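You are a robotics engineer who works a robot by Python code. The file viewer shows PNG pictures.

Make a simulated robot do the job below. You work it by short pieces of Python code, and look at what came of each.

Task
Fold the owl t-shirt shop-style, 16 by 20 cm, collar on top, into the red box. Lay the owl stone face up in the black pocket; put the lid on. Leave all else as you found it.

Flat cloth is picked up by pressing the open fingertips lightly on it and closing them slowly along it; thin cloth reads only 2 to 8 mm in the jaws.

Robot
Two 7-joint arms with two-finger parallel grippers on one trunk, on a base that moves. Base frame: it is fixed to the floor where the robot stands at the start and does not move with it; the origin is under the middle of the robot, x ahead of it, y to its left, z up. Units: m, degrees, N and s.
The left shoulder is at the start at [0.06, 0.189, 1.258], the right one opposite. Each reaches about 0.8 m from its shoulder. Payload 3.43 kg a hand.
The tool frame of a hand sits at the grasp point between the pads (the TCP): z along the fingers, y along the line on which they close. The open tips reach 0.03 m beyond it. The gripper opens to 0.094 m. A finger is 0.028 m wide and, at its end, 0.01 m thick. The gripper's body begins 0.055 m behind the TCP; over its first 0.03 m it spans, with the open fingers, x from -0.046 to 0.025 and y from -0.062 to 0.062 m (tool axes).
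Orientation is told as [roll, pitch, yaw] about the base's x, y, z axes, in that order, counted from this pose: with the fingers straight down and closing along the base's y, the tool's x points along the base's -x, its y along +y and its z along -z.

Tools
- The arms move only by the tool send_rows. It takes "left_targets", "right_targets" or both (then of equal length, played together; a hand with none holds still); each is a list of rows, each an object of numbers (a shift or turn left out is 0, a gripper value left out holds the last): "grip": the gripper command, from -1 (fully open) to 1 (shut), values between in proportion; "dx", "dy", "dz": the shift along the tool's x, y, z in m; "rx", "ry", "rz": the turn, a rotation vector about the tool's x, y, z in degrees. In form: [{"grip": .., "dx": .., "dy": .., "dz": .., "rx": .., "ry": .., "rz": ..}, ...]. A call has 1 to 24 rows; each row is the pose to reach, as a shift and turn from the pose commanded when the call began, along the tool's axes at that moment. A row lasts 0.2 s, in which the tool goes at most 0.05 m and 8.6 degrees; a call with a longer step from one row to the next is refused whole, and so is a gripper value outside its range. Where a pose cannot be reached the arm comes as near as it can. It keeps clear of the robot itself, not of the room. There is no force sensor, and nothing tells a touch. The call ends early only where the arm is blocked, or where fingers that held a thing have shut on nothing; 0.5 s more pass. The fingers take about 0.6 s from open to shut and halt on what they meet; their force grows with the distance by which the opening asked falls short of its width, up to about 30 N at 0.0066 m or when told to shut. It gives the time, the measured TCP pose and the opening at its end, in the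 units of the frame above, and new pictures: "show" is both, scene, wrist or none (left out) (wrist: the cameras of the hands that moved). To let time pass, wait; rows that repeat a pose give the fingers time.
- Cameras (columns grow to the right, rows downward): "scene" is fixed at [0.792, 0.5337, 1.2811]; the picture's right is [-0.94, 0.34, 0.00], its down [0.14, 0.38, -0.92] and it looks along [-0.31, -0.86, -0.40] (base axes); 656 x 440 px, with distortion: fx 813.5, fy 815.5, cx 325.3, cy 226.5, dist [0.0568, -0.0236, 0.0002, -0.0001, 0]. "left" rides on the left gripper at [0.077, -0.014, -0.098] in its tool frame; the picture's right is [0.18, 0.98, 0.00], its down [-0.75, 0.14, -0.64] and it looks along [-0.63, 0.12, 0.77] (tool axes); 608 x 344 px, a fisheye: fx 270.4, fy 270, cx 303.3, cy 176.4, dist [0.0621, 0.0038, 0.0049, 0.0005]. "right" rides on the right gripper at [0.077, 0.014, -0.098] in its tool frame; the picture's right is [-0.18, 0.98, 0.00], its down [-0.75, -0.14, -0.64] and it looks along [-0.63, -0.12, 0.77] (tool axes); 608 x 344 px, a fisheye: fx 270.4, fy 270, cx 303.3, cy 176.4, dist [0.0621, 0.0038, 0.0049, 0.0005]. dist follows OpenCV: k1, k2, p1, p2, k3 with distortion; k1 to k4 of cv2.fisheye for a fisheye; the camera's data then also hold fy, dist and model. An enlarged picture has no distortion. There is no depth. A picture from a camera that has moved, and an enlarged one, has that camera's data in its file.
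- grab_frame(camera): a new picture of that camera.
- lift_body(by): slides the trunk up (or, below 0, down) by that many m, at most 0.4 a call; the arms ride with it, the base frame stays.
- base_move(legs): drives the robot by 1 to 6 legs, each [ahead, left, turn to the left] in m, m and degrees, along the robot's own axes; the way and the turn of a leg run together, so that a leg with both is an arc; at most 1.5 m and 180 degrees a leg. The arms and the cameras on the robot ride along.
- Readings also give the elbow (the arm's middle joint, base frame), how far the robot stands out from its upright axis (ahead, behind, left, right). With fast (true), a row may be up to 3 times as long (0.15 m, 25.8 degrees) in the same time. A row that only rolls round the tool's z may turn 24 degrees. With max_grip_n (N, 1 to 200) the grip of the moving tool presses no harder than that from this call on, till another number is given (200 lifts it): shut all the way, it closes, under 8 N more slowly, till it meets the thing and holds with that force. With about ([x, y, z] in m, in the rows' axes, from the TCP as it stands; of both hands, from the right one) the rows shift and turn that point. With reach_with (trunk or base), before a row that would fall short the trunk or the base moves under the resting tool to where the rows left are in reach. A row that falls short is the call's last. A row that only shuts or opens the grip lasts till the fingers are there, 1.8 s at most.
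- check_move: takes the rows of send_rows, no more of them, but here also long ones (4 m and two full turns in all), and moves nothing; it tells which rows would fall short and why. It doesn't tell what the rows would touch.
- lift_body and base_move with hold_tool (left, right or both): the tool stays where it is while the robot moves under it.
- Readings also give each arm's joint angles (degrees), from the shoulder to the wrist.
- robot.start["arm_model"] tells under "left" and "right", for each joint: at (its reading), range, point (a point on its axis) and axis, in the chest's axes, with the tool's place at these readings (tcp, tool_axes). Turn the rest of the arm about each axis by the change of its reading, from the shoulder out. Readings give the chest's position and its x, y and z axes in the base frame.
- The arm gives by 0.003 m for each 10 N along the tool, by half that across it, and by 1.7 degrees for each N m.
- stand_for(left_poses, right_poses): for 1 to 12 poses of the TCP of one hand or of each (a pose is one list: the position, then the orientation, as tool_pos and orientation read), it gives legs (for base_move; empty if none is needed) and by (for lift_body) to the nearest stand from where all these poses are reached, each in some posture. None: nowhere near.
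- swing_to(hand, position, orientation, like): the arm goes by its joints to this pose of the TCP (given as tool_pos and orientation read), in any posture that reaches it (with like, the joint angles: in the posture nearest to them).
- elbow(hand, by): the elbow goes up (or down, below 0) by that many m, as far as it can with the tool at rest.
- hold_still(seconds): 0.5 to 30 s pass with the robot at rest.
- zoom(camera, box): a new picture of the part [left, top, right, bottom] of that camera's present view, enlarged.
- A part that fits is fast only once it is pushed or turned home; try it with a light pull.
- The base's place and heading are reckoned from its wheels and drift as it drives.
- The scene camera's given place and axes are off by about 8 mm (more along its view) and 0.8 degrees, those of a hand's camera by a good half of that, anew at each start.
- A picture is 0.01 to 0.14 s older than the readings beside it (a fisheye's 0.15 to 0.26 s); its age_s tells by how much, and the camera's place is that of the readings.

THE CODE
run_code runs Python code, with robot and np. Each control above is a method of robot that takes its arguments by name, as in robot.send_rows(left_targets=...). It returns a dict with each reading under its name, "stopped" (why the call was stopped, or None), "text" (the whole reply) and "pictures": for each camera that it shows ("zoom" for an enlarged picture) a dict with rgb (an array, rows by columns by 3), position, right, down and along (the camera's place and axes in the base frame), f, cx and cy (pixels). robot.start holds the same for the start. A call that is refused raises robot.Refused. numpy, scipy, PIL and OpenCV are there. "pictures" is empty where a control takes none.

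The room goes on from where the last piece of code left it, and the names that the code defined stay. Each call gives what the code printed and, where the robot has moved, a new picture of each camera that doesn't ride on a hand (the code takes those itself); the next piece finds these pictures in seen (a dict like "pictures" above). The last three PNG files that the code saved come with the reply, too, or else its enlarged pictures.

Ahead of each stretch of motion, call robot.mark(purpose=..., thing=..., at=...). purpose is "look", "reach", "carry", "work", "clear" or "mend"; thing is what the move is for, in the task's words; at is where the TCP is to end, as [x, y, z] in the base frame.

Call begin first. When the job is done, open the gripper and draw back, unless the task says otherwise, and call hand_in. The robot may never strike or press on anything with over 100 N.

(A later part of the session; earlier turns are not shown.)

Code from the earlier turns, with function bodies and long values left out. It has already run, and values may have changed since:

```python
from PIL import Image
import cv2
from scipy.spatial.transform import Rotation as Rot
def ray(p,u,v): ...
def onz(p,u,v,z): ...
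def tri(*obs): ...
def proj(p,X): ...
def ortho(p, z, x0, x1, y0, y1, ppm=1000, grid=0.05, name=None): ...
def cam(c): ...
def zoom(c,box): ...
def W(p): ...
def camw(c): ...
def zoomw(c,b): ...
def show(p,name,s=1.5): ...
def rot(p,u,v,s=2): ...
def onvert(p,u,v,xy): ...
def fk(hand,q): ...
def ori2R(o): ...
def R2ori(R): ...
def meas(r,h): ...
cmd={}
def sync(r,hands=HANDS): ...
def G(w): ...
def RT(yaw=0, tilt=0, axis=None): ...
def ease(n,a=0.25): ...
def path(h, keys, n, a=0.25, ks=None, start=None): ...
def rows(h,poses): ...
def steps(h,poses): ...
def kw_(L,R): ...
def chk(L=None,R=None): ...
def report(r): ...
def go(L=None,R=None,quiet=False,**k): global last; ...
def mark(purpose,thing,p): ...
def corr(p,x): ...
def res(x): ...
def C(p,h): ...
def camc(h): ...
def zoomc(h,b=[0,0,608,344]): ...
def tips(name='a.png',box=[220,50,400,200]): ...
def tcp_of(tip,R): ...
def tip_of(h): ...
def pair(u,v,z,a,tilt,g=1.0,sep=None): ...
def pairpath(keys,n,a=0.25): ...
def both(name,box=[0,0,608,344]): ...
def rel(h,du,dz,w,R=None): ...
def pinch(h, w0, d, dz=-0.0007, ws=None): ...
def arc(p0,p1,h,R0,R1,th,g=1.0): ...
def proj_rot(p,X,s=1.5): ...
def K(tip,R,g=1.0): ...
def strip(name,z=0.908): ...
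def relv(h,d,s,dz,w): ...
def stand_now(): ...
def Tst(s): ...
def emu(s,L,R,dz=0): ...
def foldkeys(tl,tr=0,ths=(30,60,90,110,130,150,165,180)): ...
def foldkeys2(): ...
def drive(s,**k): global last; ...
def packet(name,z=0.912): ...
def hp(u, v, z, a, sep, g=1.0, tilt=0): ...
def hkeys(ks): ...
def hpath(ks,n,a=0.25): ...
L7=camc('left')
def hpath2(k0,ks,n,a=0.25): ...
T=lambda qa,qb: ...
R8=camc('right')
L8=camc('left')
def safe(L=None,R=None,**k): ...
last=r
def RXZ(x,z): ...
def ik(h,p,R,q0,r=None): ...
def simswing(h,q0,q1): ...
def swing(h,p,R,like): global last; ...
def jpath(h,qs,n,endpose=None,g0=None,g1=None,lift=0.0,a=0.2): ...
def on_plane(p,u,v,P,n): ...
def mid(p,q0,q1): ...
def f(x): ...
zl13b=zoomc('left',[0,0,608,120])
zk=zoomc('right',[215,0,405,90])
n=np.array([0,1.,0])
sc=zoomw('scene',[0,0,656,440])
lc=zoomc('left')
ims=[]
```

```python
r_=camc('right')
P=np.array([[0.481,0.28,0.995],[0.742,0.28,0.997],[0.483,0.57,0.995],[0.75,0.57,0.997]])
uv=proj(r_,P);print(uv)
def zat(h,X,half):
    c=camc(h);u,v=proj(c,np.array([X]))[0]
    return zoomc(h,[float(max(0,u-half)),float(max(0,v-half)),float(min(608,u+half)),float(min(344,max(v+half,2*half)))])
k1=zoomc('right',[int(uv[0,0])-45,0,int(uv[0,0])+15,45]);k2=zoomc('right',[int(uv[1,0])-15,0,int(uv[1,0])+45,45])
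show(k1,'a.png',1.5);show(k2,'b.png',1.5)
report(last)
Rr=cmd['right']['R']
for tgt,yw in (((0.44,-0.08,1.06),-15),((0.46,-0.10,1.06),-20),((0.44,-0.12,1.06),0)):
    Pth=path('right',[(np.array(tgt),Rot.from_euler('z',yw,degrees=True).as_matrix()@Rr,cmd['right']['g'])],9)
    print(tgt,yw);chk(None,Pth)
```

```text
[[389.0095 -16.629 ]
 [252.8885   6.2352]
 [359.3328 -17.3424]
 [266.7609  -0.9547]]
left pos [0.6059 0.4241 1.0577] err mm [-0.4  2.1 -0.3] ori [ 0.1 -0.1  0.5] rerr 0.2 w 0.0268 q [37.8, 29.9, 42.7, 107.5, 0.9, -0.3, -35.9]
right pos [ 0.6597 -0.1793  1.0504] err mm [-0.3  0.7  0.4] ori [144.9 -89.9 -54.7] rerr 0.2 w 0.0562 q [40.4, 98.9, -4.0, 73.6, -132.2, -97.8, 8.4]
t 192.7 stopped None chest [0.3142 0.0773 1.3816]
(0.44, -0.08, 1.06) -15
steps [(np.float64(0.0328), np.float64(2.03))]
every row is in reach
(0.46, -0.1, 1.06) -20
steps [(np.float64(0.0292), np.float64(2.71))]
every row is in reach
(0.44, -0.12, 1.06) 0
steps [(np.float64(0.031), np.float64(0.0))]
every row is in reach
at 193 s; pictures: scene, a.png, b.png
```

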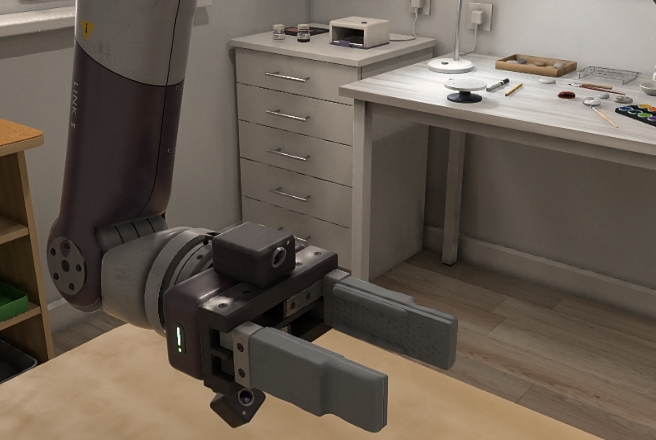

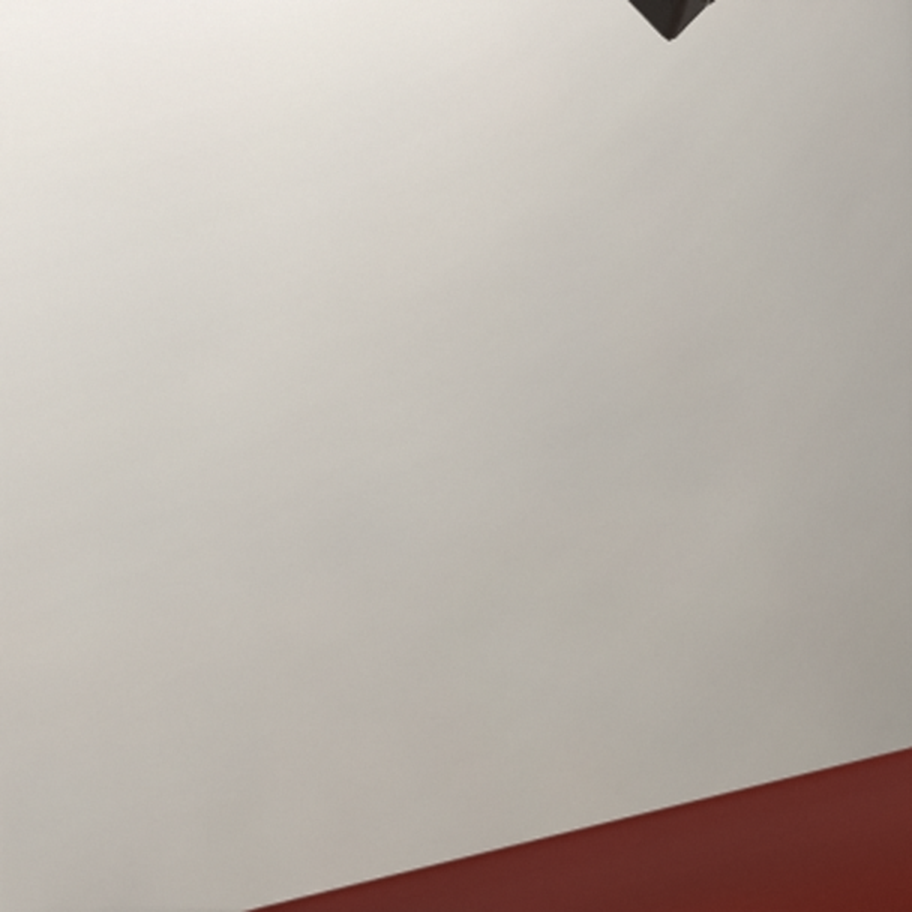

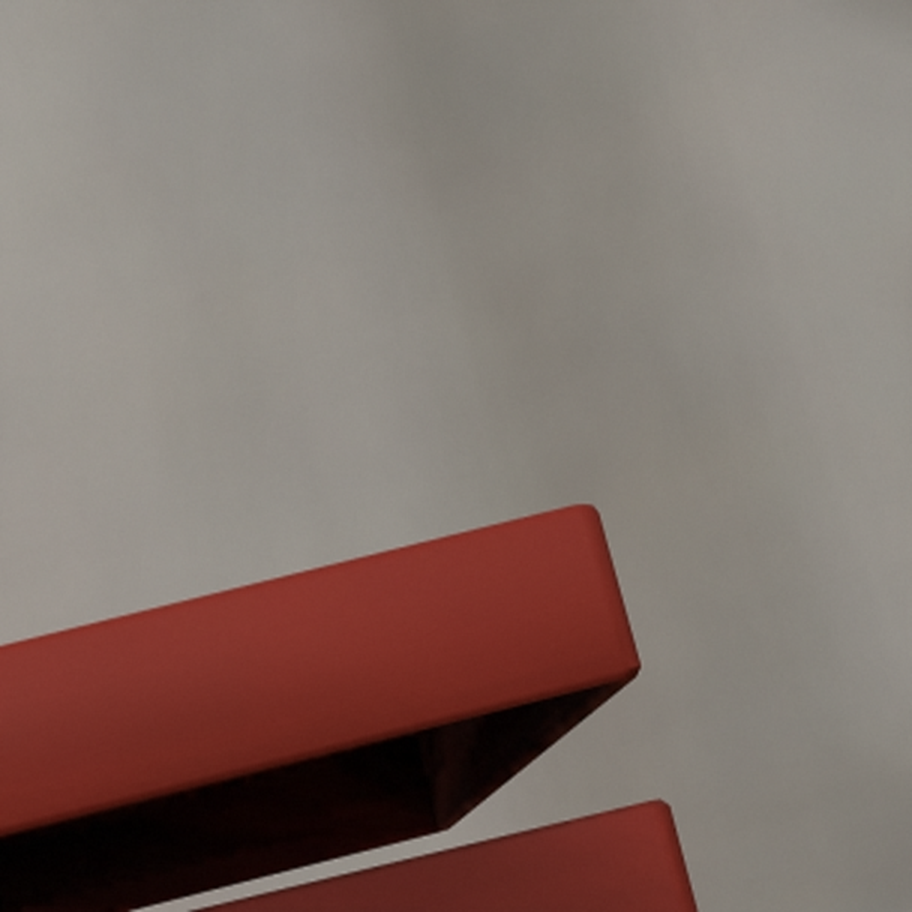

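```python
kA=zoomc('right',[215,0,405,90]);kA2=k2
Rr=cmd['right']['R']
R2_=Rot.from_euler('z',-15,degrees=True).as_matrix()@Rot.from_euler('x',-20,degrees=True).as_matrix()@Rr
print(R2_[:,2])
tgt=np.array([0.45,-0.02,1.03])
Pth=path('right',[(tgt,R2_,-1.0)],9)
chk(None,Pth)
mark('look','lid',tgt)
r=safe(None,Pth)
if r is not None:
    c=camc('right');P=np.array([[0.481,0.28,0.995],[0.742,0.28,0.997],[0.483,0.57,0.995]]);uv=proj(c,P);print(uv)
    kB=zoomc('right',[int(uv[:,0].min())-20,0,int(uv[:,0].max())+20,int(uv[:,1].max())+70]);show(kB,'a.png',1.5);print(kB['position'])
```

```text
[ 0.2432  0.9077 -0.342 ]
steps [(np.float64(0.0359), np.float64(3.38))]
every row is in reach
left pos [0.6055 0.4237 1.0578] err mm [-0.8  1.7 -0.2] ori [ 0.1 -0.1  0.6] rerr 0.2 w 0.0268 q [37.6, 28.7, 44.3, 106.5, 0.6, 0.4, -35.4]
right pos [ 0.4487 -0.0205  1.0288] err mm [-1.3 -0.5 -1.2] ori [  0.1 -70.3  75.2] rerr 0.4 w 0.0926 q [67.6, 84.6, 30.8, 115.2, -113.2, -35.8, -49.0]
t 195.7 stopped None chest [0.3132 0.0775 1.3806]
[[339.0138  80.4044]
 [201.6383 107.8978]
 [359.8818  76.3926]]
[ 0.4019 -0.1278  0.9911]
at 196 s; pictures: scene, a.png
```

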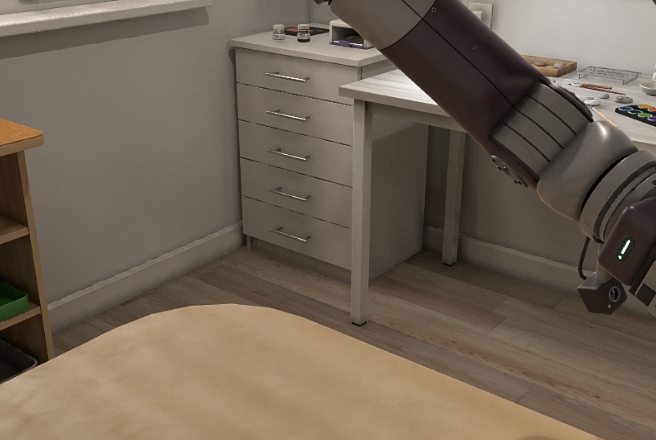

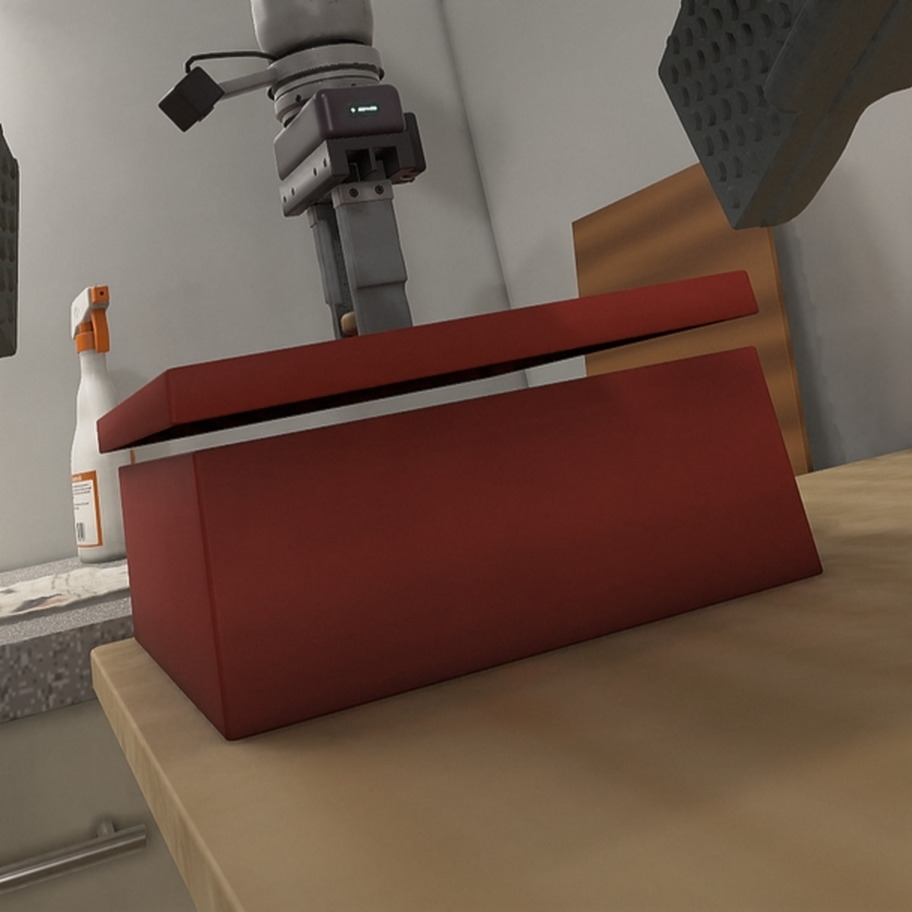

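```python
def zc_(X,half=22):
    c=camc('right');u,v=proj(c,np.array([X]))[0]
    return zoomc('right',[int(u-half),int(v-half),int(u+half),int(v+half)])
kn=zc_([0.481,0.28,1.0]);kf=zc_([0.742,0.28,1.0]);kl=zc_([0.483,0.57,1.0])
show(kn,'a.png',1.5);show(kf,'b.png',1.5);show(kl,'c.png',1.5)
```

```text
at 196 s; pictures: a.png, b.png, c.png
```

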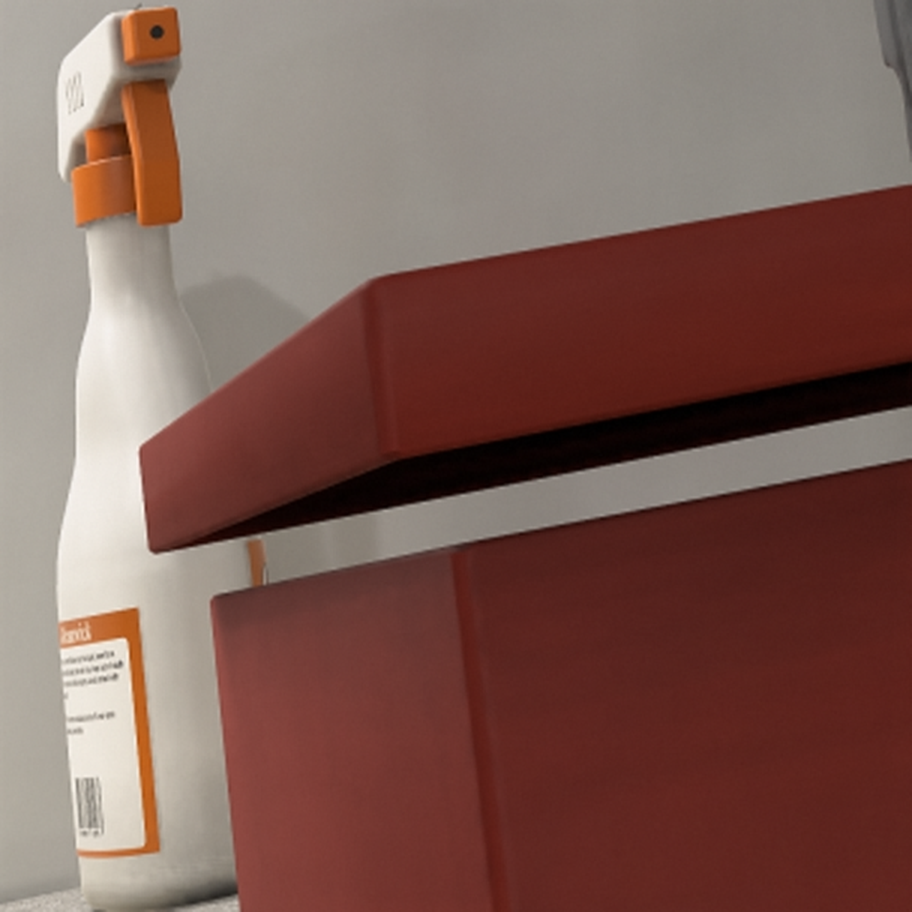

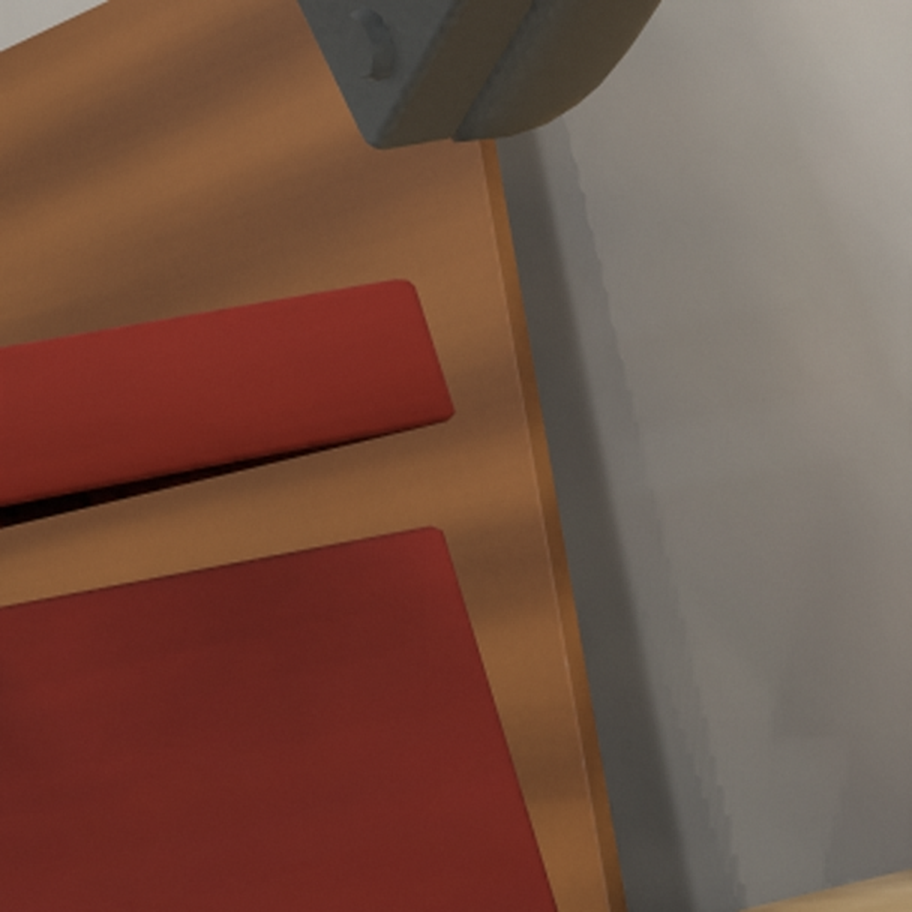

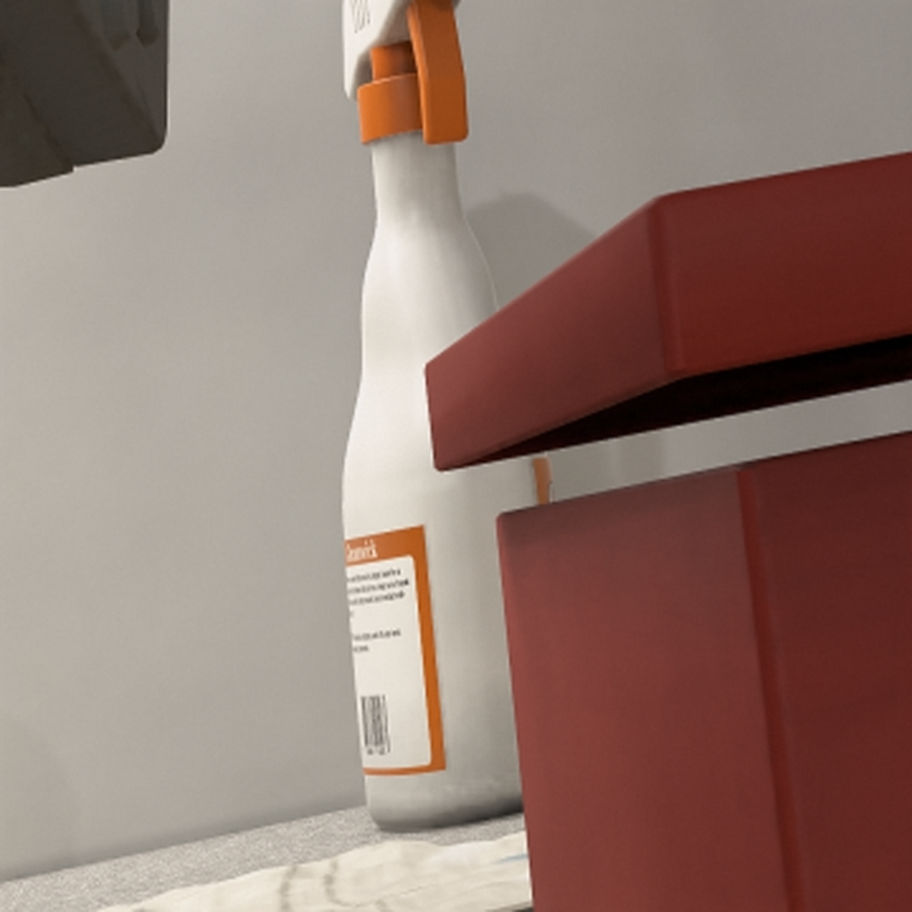

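```python
from scipy.optimize import least_squares
# (pic, view, obj, su, sv, top, x, y, sigma_px)
obs=[(kn,1,'L',-1,-1,0,388,462,3),(kn,1,'L',-1,-1,1,370,277,3),(kn,1,'L',-1,1,0,150,554,2),(kn,1,'L',-1,1,1,138,447,2),
(kn,1,'B',-1,-1,1,459,548,3),(kn,1,'B',-1,1,1,210,596,2),
(kf,1,'L',1,-1,0,456,418,2),(kf,1,'L',1,-1,1,411,278,2),(kf,1,'B',1,-1,1,442,525,2),
(kB,1,'B',-1,-1,0,228,742,2),(kB,1,'B',1,-1,0,823,574,1.5),(kB,1,'B',-1,1,0,135,639,1.5),
(zk,0,'L',-1,-1,0,54,787,1),(zk,0,'L',-1,-1,1,57,723,1),(zk,0,'B',-1,-1,1,85,815,1),
(kA2,0,'L',1,-1,0,641,668,2),(kA2,0,'L',1,-1,1,595,501,2),(kA2,0,'L',1,1,0,447,829,3),(kA2,0,'B',1,-1,1,667,798,2)]
def corner(x,obj,su,sv,top,view):
    bu,bv,bz,byaw,Bu,Bv,Bh,lu,lv,lz,lyaw,lrx,lry,m,Lh=x[:15]
    if obj=='B':
        return np.array([bu,bv,bz])+Rot.from_euler('z',byaw,degrees=True).apply([su*Bu/2,sv*Bv/2,(top-1)*Bh])
    d=np.array([.0004,.0004,-.0001]) if view==0 else 0
    return np.array([lu,lv,lz])+d+Rot.from_euler('xyz',[lrx,lry,lyaw],degrees=True).apply([su*(Bu/2+m),sv*(Bv/2+m),top*Lh])
def res(x):
    out=[]
    for p,view,obj,su,sv,top,px,py,sg in obs:
        X=corner(x,obj,su,sv,top,view)
        c=x[15+6*view:21+6*view];o=np.array(p['position'])
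        X=o+Rot.from_rotvec(np.radians(c[:3])).apply(X-o-c[3:])
        out+=list((proj_rot(p,X[None],1.5)[0]-[px,py])/sg)
    for v in (0,1):
        c=x[15+6*v:21+6*v];out+=list(c[:3]/0.5)+list(c[3:]/0.004)
    out+=[(x[5]-x[4]-0.023)/0.006,(x[3]+0.4)/0.7]
    return np.array(out)
x0=np.r_[0.614,0.424,0.99,0,0.257,0.28,0.09,0.609,0.424,1.0,0,0,0,0.0045,0.0185,np.zeros(12)]
sol=least_squares(res,x0,x_scale=np.r_[[1e-3]*3,.3,[1e-3]*6,.3,.3,.3,1e-3,1e-3,[.3]*3,[1e-3]*3,[.3]*3,[1e-3]*3])
cov=np.linalg.inv(sol.jac.T@sol.jac);x=sol.x
for n_,v,s in zip('bu bv bz byaw Bu Bv Bh lu lv lz lyaw lrx lry m Lh'.split(),x,np.sqrt(np.diag(cov))): print(n_,round(v,4),round(s,4))
print(x[15:]);print(np.round(sol.fun,1))
for n_,i,j in (('du',0,7),('dv',1,8),('dz',2,9),('dyaw',3,10)):
    print(n_,round(x[i]-x[j],4),round(np.sqrt(cov[i,i]+cov[j,j]-2*cov[i,j]),4))
```

```text
bu 0.6118 0.0047
bv 0.4219 0.0131
bz 0.9921 0.003
byaw -1.2517 0.328
Bu 0.2565 0.0052
Bv 0.2798 0.0069
Bh 0.094 0.002
lu 0.6059 0.0047
lv 0.4141 0.013
lz 1.0032 0.003
lyaw -0.8108 0.3208
lrx -0.293 0.1048
lry -0.6772 0.071
m 0.0038 0.0002
Lh 0.0193 0.0004
[-0.4598 -0.1734 -0.4359 -0.0002 -0.0002 -0.0006 -0.5022 -0.0553 -0.0222
  0.0002  0.0002  0.0006]
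[ 0.7 -1.  -0.9  1.2 -0.2  0.5  0.2 -0.4 -0.2 -0.4  0.1 -0.4  0.  -0.2
  0.2  0.1 -0.2  0.5  0.7  0.4  0.2 -0.6 -0.3  0.1  0.3 -0.4 -0.1  0.1
 -0.1  0.3  0.2  0.8 -0.2 -0.7 -0.3 -0.2  0.1 -0.  -0.9 -0.3 -0.9 -0.
 -0.1 -0.1 -1.  -0.1 -0.   0.   0.1  0.1  0.  -1.2]
du 0.006 0.0003
dv 0.0078 0.0009
dz -0.0111 0.0003
dyaw -0.4409 0.1108
at 196 s; pictures: none, as the robot has not moved
```

```python
fitx=x.copy();pB,RB=meas(last,'left')
tgt=cmd['left']['p']+np.array([0.006,0.0078,-0.006])
Pth=path('left',[(tgt,RT(0.4-0.44),1.0)],3)
mark('carry','lid',tgt)
r=safe(Pth,None)
kn=zc_([0.481,0.28,1.0]);kf=zc_([0.742,0.28,1.0])
show(kn,'a.png',1.5);show(kf,'b.png',1.5)
```

```text
left pos [0.6116 0.4316 1.0512] err mm [-0.7  1.8 -0.8] ori [0.  0.  0.1] rerr 0.1 w 0.0268 q [38.2, 30.9, 43.6, 104.1, -0.4, 1.4, -35.5]
right pos [ 0.449  -0.0205  1.0288] err mm [-1.  -0.5 -1.2] ori [  0.1 -70.3  75.1] rerr 0.4 w 0.0926 q [67.6, 84.5, 30.8, 115.2, -113.1, -35.9, -49.0]
t 196.6 stopped None chest [0.3134 0.0779 1.3806]
at 197 s; pictures: scene, a.png, b.png
```

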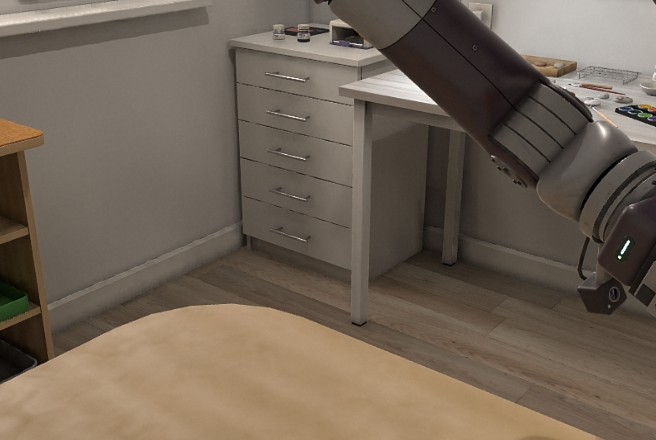

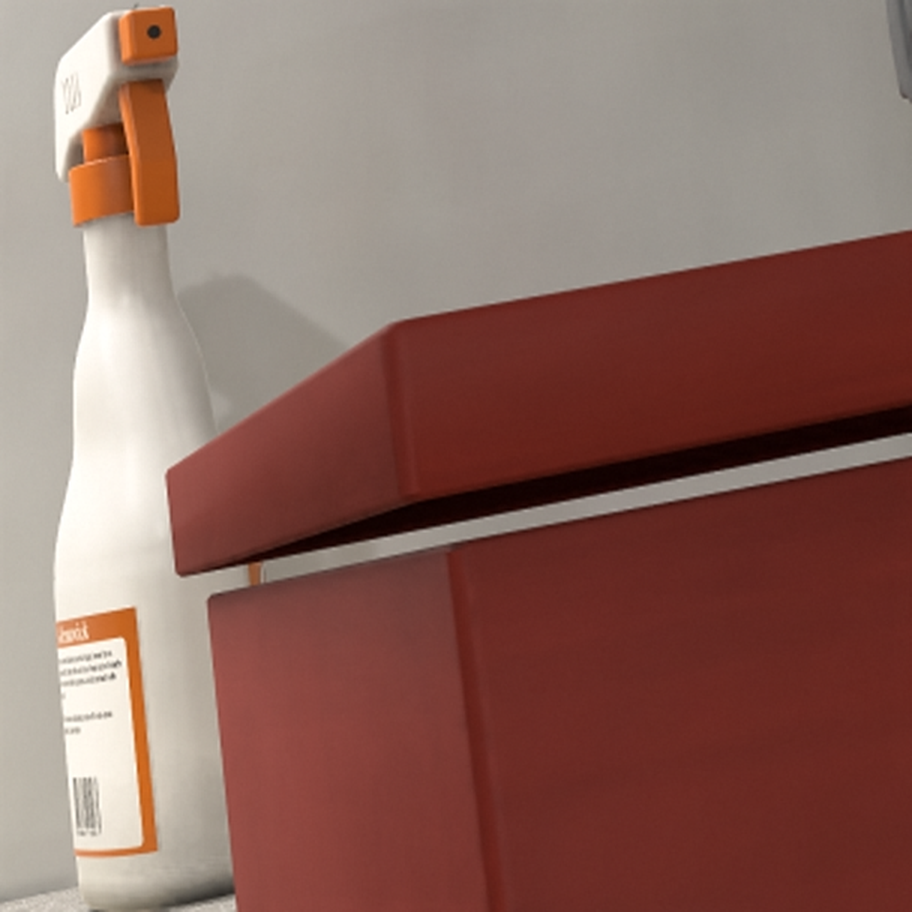

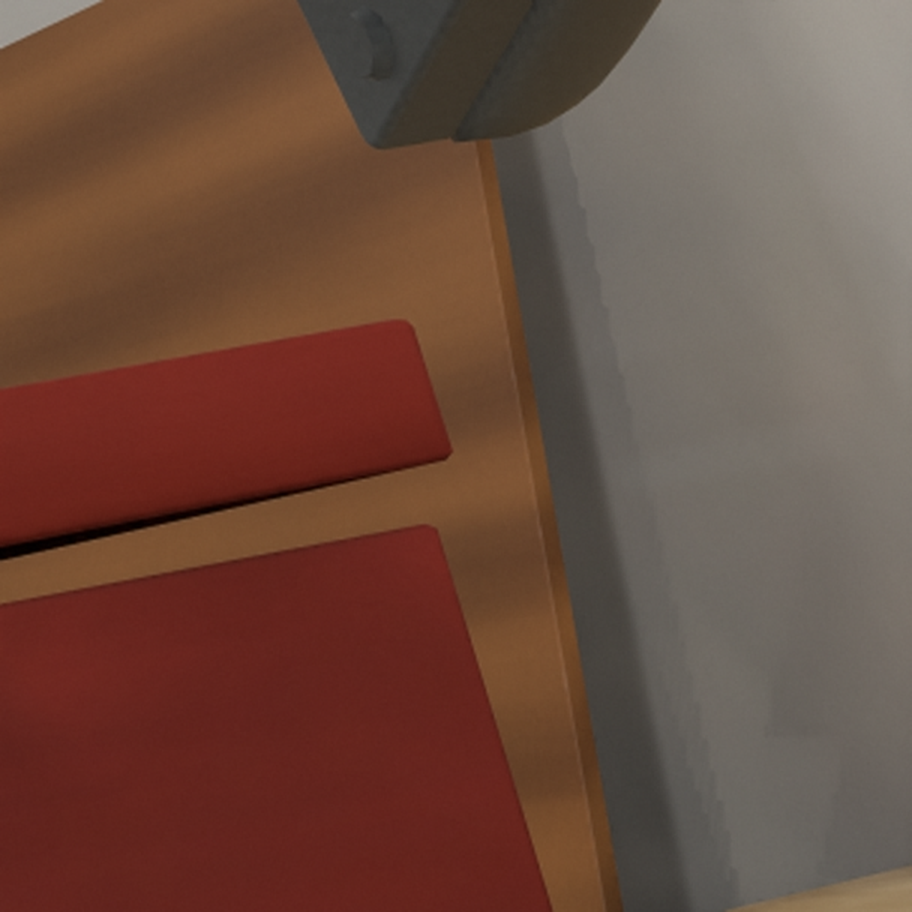

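```python
obs2=[(kn,'L',-1,-1,0,406,502,3),(kn,'L',-1,-1,1,391,323,3),(kn,'L',-1,1,0,178,577,2),(kn,'L',-1,1,1,165,471,2),
(kn,'B',-1,-1,1,455,547,3),(kn,'B',-1,1,1,206,595,2),
(kf,'L',1,-1,0,454,457,2),(kf,'L',1,-1,1,411,318,2),(kf,'B',1,-1,1,437,523,2)]
def res2(y):
    x=fitx.copy();x[7:13]=y[:6];c=x[21:27].copy();c[:3]+=y[6:9];out=[]
    for p,obj,su,sv,top,px,py,sg in obs2:
        X=corner(x,obj,su,sv,top,1);o=np.array(p['position'])
        X=o+Rot.from_rotvec(np.radians(c[:3])).apply(X-o-c[3:])
        out+=list((proj_rot(p,X[None],1.5)[0]-[px,py])/sg)
    return np.r_[out,y[6:9]/0.1]
s2=least_squares(res2,np.r_[fitx[7:13]+[.006,.0078,-.0066,-.44,0,0],0,0,0],x_scale=[1e-3]*3+[.3]*6)
print(s2.x,np.sqrt(np.diag(np.linalg.inv(s2.jac.T@s2.jac))));print(np.round(s2.fun,1));print('box - lid',fitx[:4]-s2.x[:4])
```

```text
[ 0.6108  0.4214  0.9981 -1.3181 -0.3456 -0.5364 -0.0219 -0.0321  0.0118] [0.0003 0.0004 0.0002 0.0712 0.073  0.0841 0.0268 0.0534 0.0185]
[ 1.2 -0.5 -1.3  0.5 -0.4  0.4  0.4 -0.4 -0.3 -0.3  0.2 -0.1  0.3 -0.1
 -0.3  0.2 -0.   0.2 -0.2 -0.3  0.1]
box - lid [ 0.0011  0.0005 -0.006   0.0665]
at 197 s; pictures: none, as the robot has not moved
```

```python
p0=cmd['left']['p'].copy()
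mid=p0+np.array([0.001,0.0004,-0.003]);tgt=p0+np.array([0.001,0.0004,-0.011])
Pth=[(mid,cmd['left']['R'],1.0),(p0+np.array([0.001,0.0004,-0.006]),cmd['left']['R'],1.0),(p0+np.array([0.001,0.0004,-0.009]),cmd['left']['R'],1.0),(tgt,cmd['left']['R'],1.0)]
mark('carry','lid',tgt)
r=safe(Pth,None)
kn=zc_([0.481,0.28,1.0]);kf=zc_([0.742,0.28,1.0])
show(kn,'a.png',1.5);show(kf,'b.png',1.5)
```

```text
left pos [0.6127 0.4322 1.0404] err mm [-0.6  2.  -0.6] ori [-0.2  0.2  0.1] rerr 0.3 w 0.0268 q [38.1, 33.1, 43.7, 102.5, 0.3, 1.0, -36.1]
right pos [ 0.449  -0.0202  1.0287] err mm [-1.  -0.2 -1.3] ori [  0.1 -70.3  75.1] rerr 0.4 w 0.0926 q [67.6, 84.5, 30.8, 115.2, -113.1, -35.9, -49.0]
t 197.8 stopped None chest [0.3134 0.0784 1.3807]
at 198 s; pictures: scene, a.png, b.png
```

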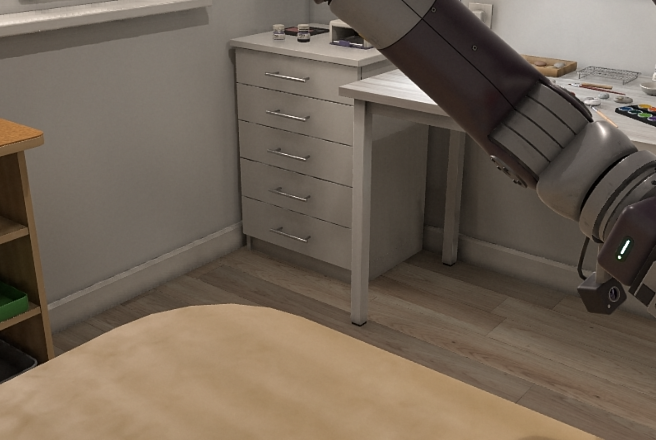

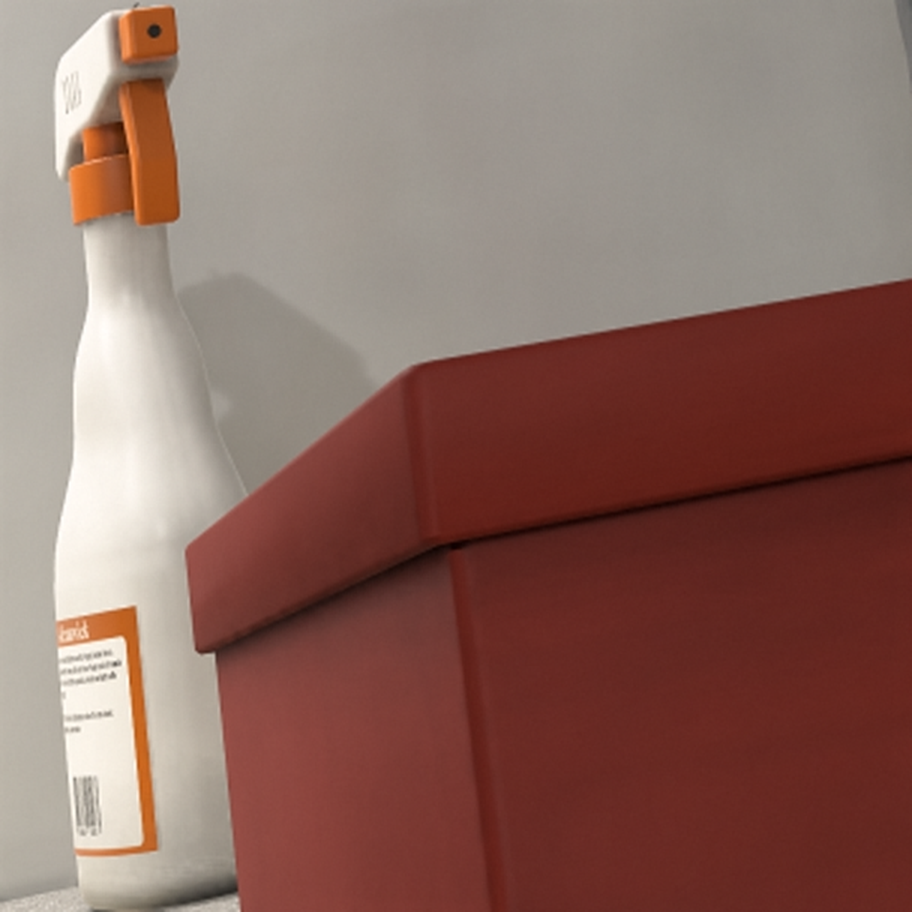

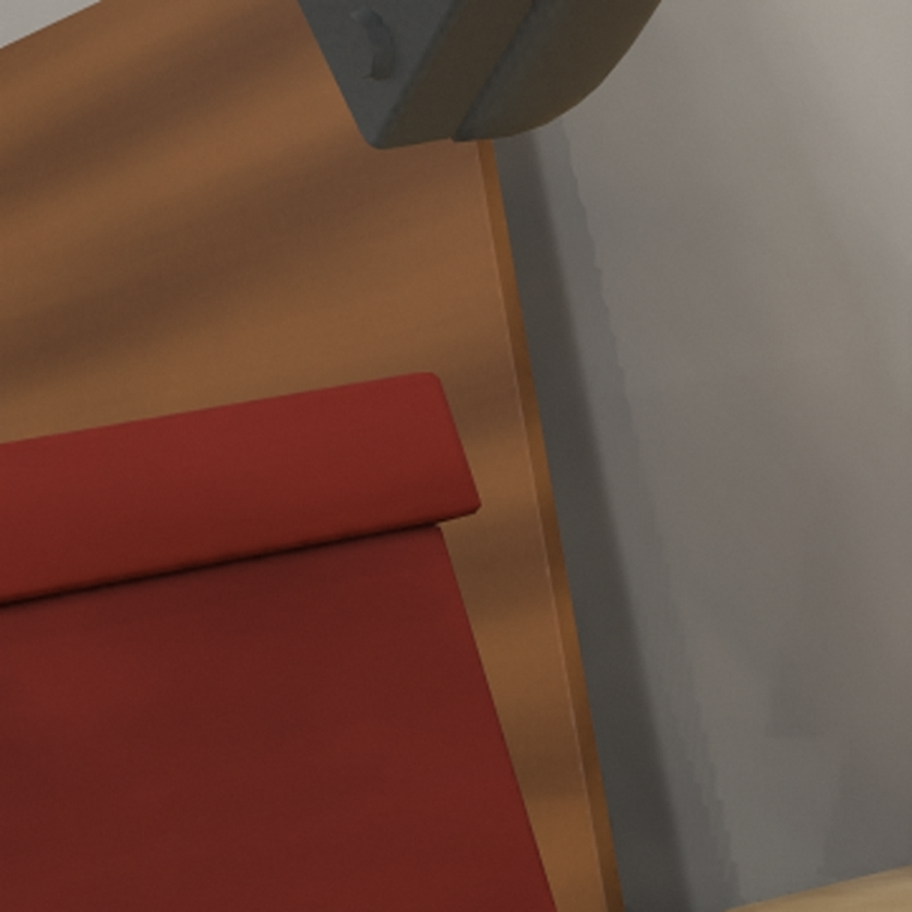

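```python
obs2=[(kn,'L',-1,-1,0,432,546,3),(kn,'L',-1,-1,1,411,366,3),(kn,'L',-1,1,0,199,655,2),(kn,'L',-1,1,1,185,551,2),
(kn,'B',-1,-1,1,455,547,3),(kn,'B',-1,1,1,207,595,3),
(kf,'L',1,-1,0,483,511,2),(kf,'L',1,-1,1,437,371,2),(kf,'B',1,-1,1,438,523,2)]
s3=least_squares(res2,s2.x,x_scale=[1e-3]*3+[.3]*6)
print(s3.x);print(np.round(s3.fun,1));print('box - lid',fitx[:4]-s3.x[:4])
def rel(y):
    x=fitx.copy();x[7:13]=y[:6];Rb=Rot.from_euler('z',x[3],degrees=True)
    for su,sv in((-1,-1),(1,-1),(-1,1),(1,1)):
        d=Rb.inv().apply(corner(x,'L',su,sv,0,1)-corner(x,'B',su,sv,1,1));print(su,sv,'overhang u,v, height mm',np.round(d*[su,sv,1]*1000,1))
rel(s3.x);print();rel(s2.x)
kn2=zc_([0.483,0.282,0.995],8);kf2=zc_([0.742,0.282,0.995],8)
def bright(p,name):
    q=dict(p);q['rgb']=(255*(p['rgb']/255.)**0.55).astype(np.uint8);show(q,name,1.5)
bright(kn2,'a.png');bright(kf2,'b.png')
kB2=zoomc('right',[181,0,379,177]);show(kB2,'c.png',1.5)
```

```text
[ 0.6127  0.4213  0.9872 -1.3652 -2.2093  0.0147 -0.0063 -0.036   0.0043]
[ 0.2 -0.5 -0.2  0.6 -0.8  1.3  0.8 -1.3  0.2 -0.3  0.3 -0.   0.1 -0.2
 -0.1  0.2 -0.2  0.3 -0.1 -0.4  0. ]
box - lid [-0.0009  0.0007  0.005   0.1135]
-1 -1 overhang u,v, height mm [3.2 4.1 0.6]
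1 -1 overhang u,v, height mm [4.4 4.6 0.6]
-1 1 overhang u,v, height mm [  2.6   3.3 -10.5]
1 1 overhang u,v, height mm [  5.    2.8 -10.5]

-1 -1 overhang u,v, height mm [5.  4.2 5.7]
1 -1 overhang u,v, height mm [2.6 4.5 8.1]
-1 1 overhang u,v, height mm [4.7 3.4 3.9]
1 1 overhang u,v, height mm [2.9 3.1 6.4]
at 198 s; pictures: a.png, b.png, c.png
```

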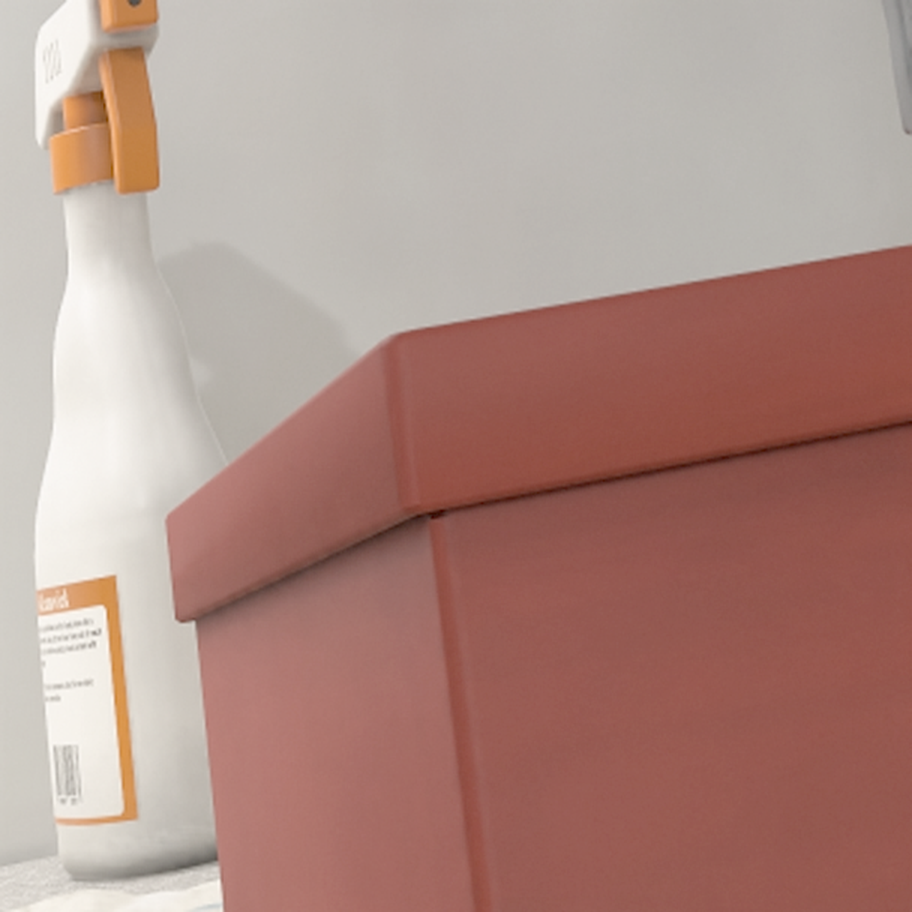

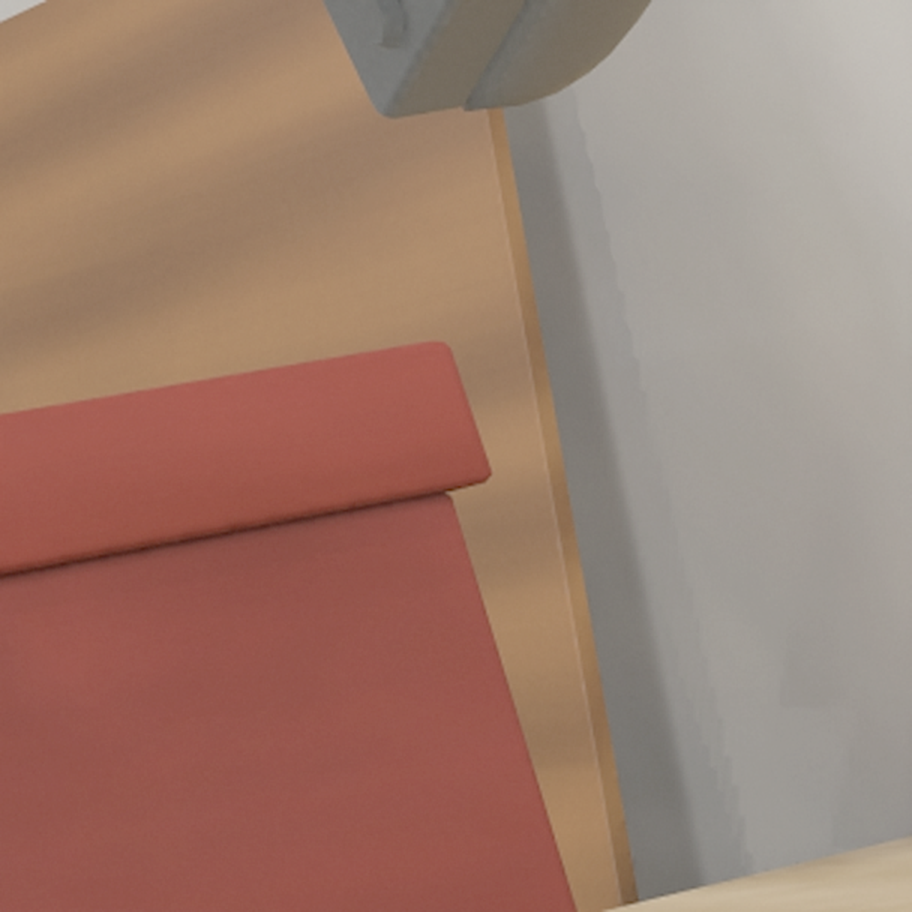

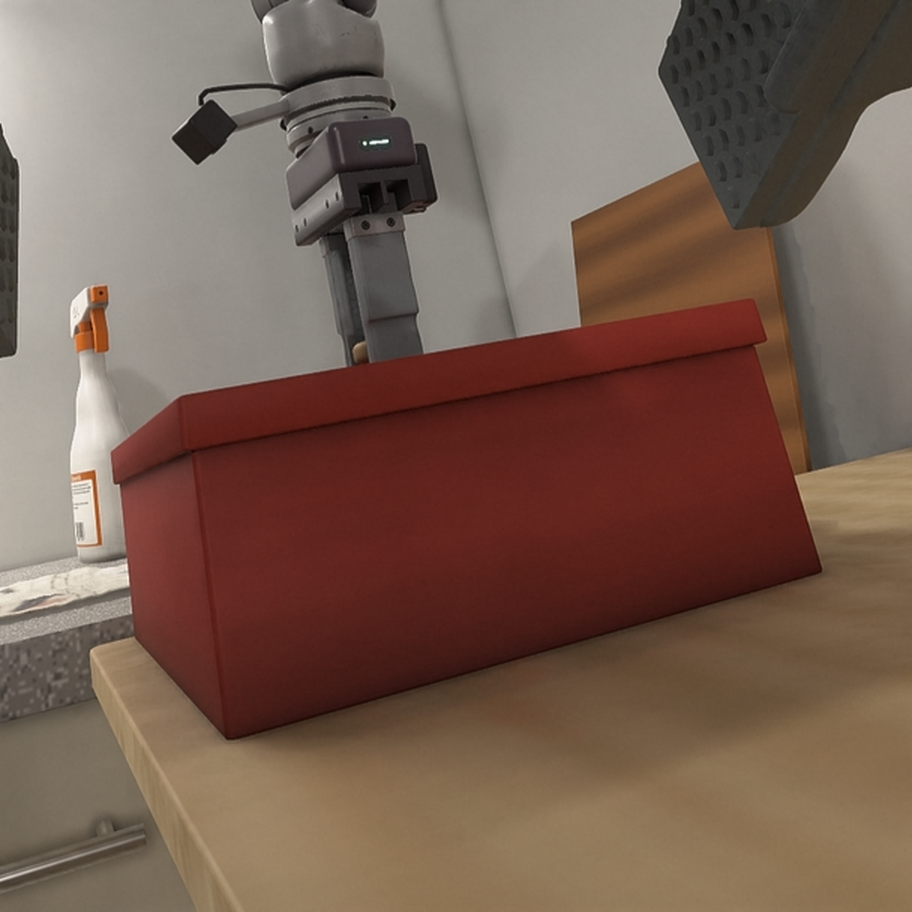

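```python
p0=cmd['left']['p'].copy();Rl=cmd['left']['R']
tgt=p0+np.array([-0.0008,-0.0022,-0.001])
Pth=[(p0+np.array([-0.0004,-0.0011,0]),Rl,1.0),(p0+np.array([-0.0008,-0.0022,0]),Rl,1.0),(tgt,Rl,1.0)]
mark('work','lid',tgt)
r=safe(Pth,None)
kn=zc_([0.481,0.28,1.0]);kf=zc_([0.742,0.28,1.0])
show(kn,'a.png',1.5);show(kf,'b.png',1.5)
```

```text
left pos [0.6124 0.4301 1.0402] err mm [-0.1  2.1  0.2] ori [0.1 0.  0. ] rerr 0.1 w 0.0268 q [37.9, 32.9, 44.2, 102.6, -0.4, 0.2, -35.2]
right pos [ 0.4489 -0.0207  1.0288] err mm [-1.1 -0.7 -1.2] ori [  0.1 -70.3  75.1] rerr 0.4 w 0.0926 q [67.6, 84.5, 30.8, 115.2, -113.1, -35.9, -49.0]
t 198.8 stopped None chest [0.3133 0.0776 1.3806]
at 199 s; pictures: scene, a.png, b.png
```

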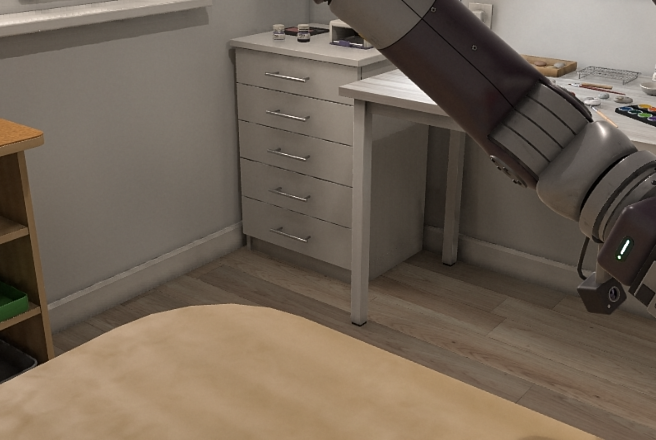

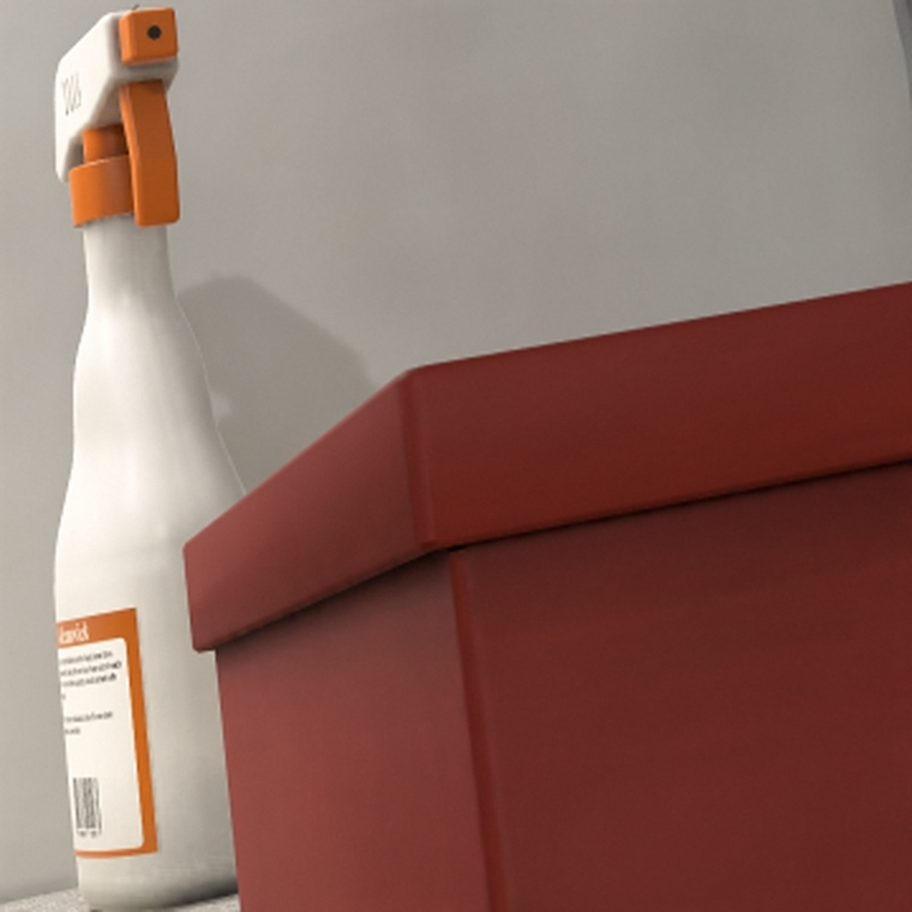

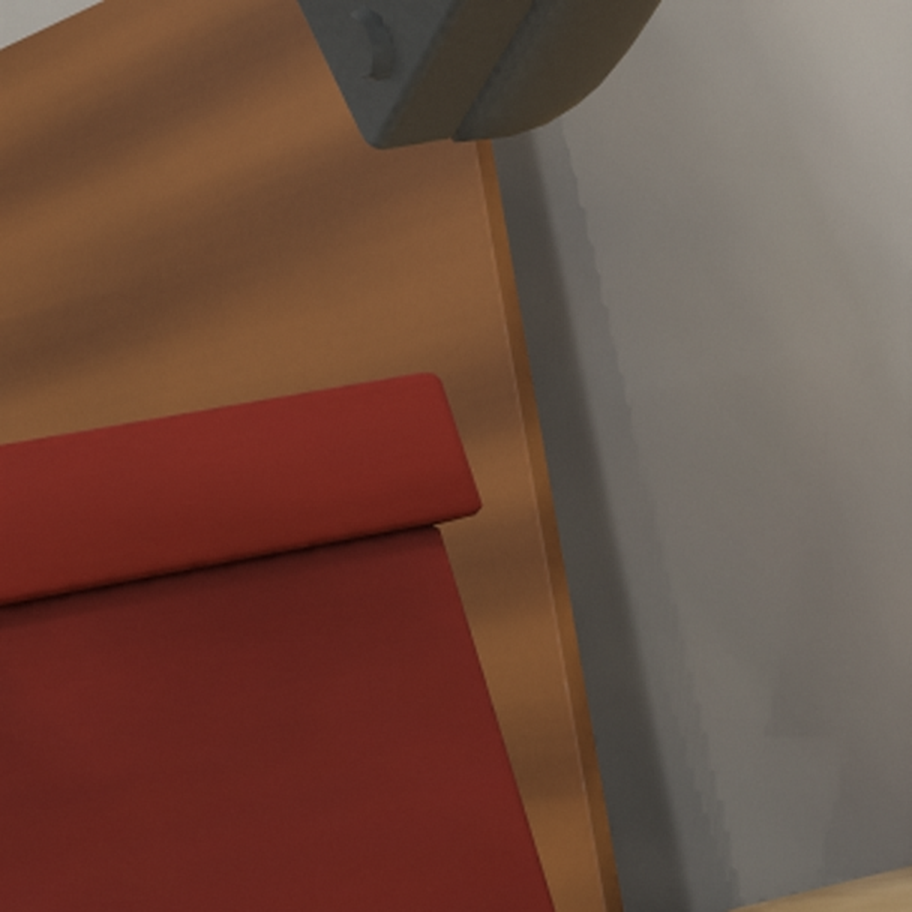

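```python
kB3=zoomc('right',[181,0,379,177]);show(kB3,'c.png',1.5)
def shift(pa,pb,x,y,h=20,s=1.5,m=8):
    A=cv2.cvtColor(pa['rgb'][::-1,::-1].copy(),cv2.COLOR_RGB2GRAY).astype(np.float32);B=cv2.cvtColor(pb['rgb'][::-1,::-1].copy(),cv2.COLOR_RGB2GRAY).astype(np.float32)
    x=int(x/s);y=int(y/s)
    T=A[y-h:y+h,x-h:x+h];Wm=np.array([[1,0,x-h],[0,1,y-h]],np.float32)
    _,Wm=cv2.findTransformECC(T,B,Wm,cv2.MOTION_TRANSLATION,(3,100,1e-6),None,3)
    return np.round((Wm[:,2]-[x-h,y-h])*s,2)
for n_,(x,y,h) in dict(hand=(375,150,20),finger=(392,318,18),cam=(205,135,20),lidfar=(750,303,8),lidnear=(183,398,8),lidleft=(115,452,7),boxfar=(820,572,10),boxnear=(228,738,10),bottle=(90,310,20),board=(578,222,12)).items():
    try: print(n_,shift(kB2,kB3,x,y,h))
    except Exception as e: print(n_,'fail')
print(proj_rot(kB3,np.array([[0.612,0.43,1.06],[0.612,0.429,1.06],[0.613,0.43,1.06],[0.612,0.43,1.059]])))
lz_=zoomc('left',[250,110,360,200]);show(lz_,'a.png',1.5)
obs2=[(kn,'L',-1,-1,0,430,550,3),(kn,'L',-1,-1,1,409,370,3),(kn,'L',-1,1,0,197,653,2),(kn,'L',-1,1,1,183,548,2),
(kn,'B',-1,-1,1,455,548,3),(kn,'B',-1,1,1,207,596,3),
(kf,'L',1,-1,0,484,512,2),(kf,'L',1,-1,1,438,372,2),(kf,'B',1,-1,1,438,524,2)]
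s4=least_squares(res2,s2.x,x_scale=[1e-3]*3+[.3]*6);print(s4.x);rel(s4.x)
```

```text
hand [-1.04 -0.48]
finger [-0.78 -0.12]
cam [-1.47 -0.04]
lidfar [0.36 0.28]
lidnear [-1.15  1.2 ]
lidleft [-0.78 -0.45]
boxfar [-0.39  0.34]
boxnear [-0.08  0.22]
bottle [0.02 0.56]
board [-0.16  0.41]
[[359.3166 278.2023]
 [359.9027 277.895 ]
 [360.9756 277.9751]
 [359.6352 279.9958]]
[ 0.6124  0.4208  0.9875 -1.3667 -2.0175 -0.04   -0.0245 -0.0269  0.0059]
-1 -1 overhang u,v, height mm [3.5 4.6 0.3]
1 -1 overhang u,v, height mm [4.1 5.1 0.5]
-1 1 overhang u,v, height mm [ 2.9  2.9 -9.8]
1 1 overhang u,v, height mm [ 4.7  2.4 -9.6]
at 199 s; pictures: c.png, a.png
```

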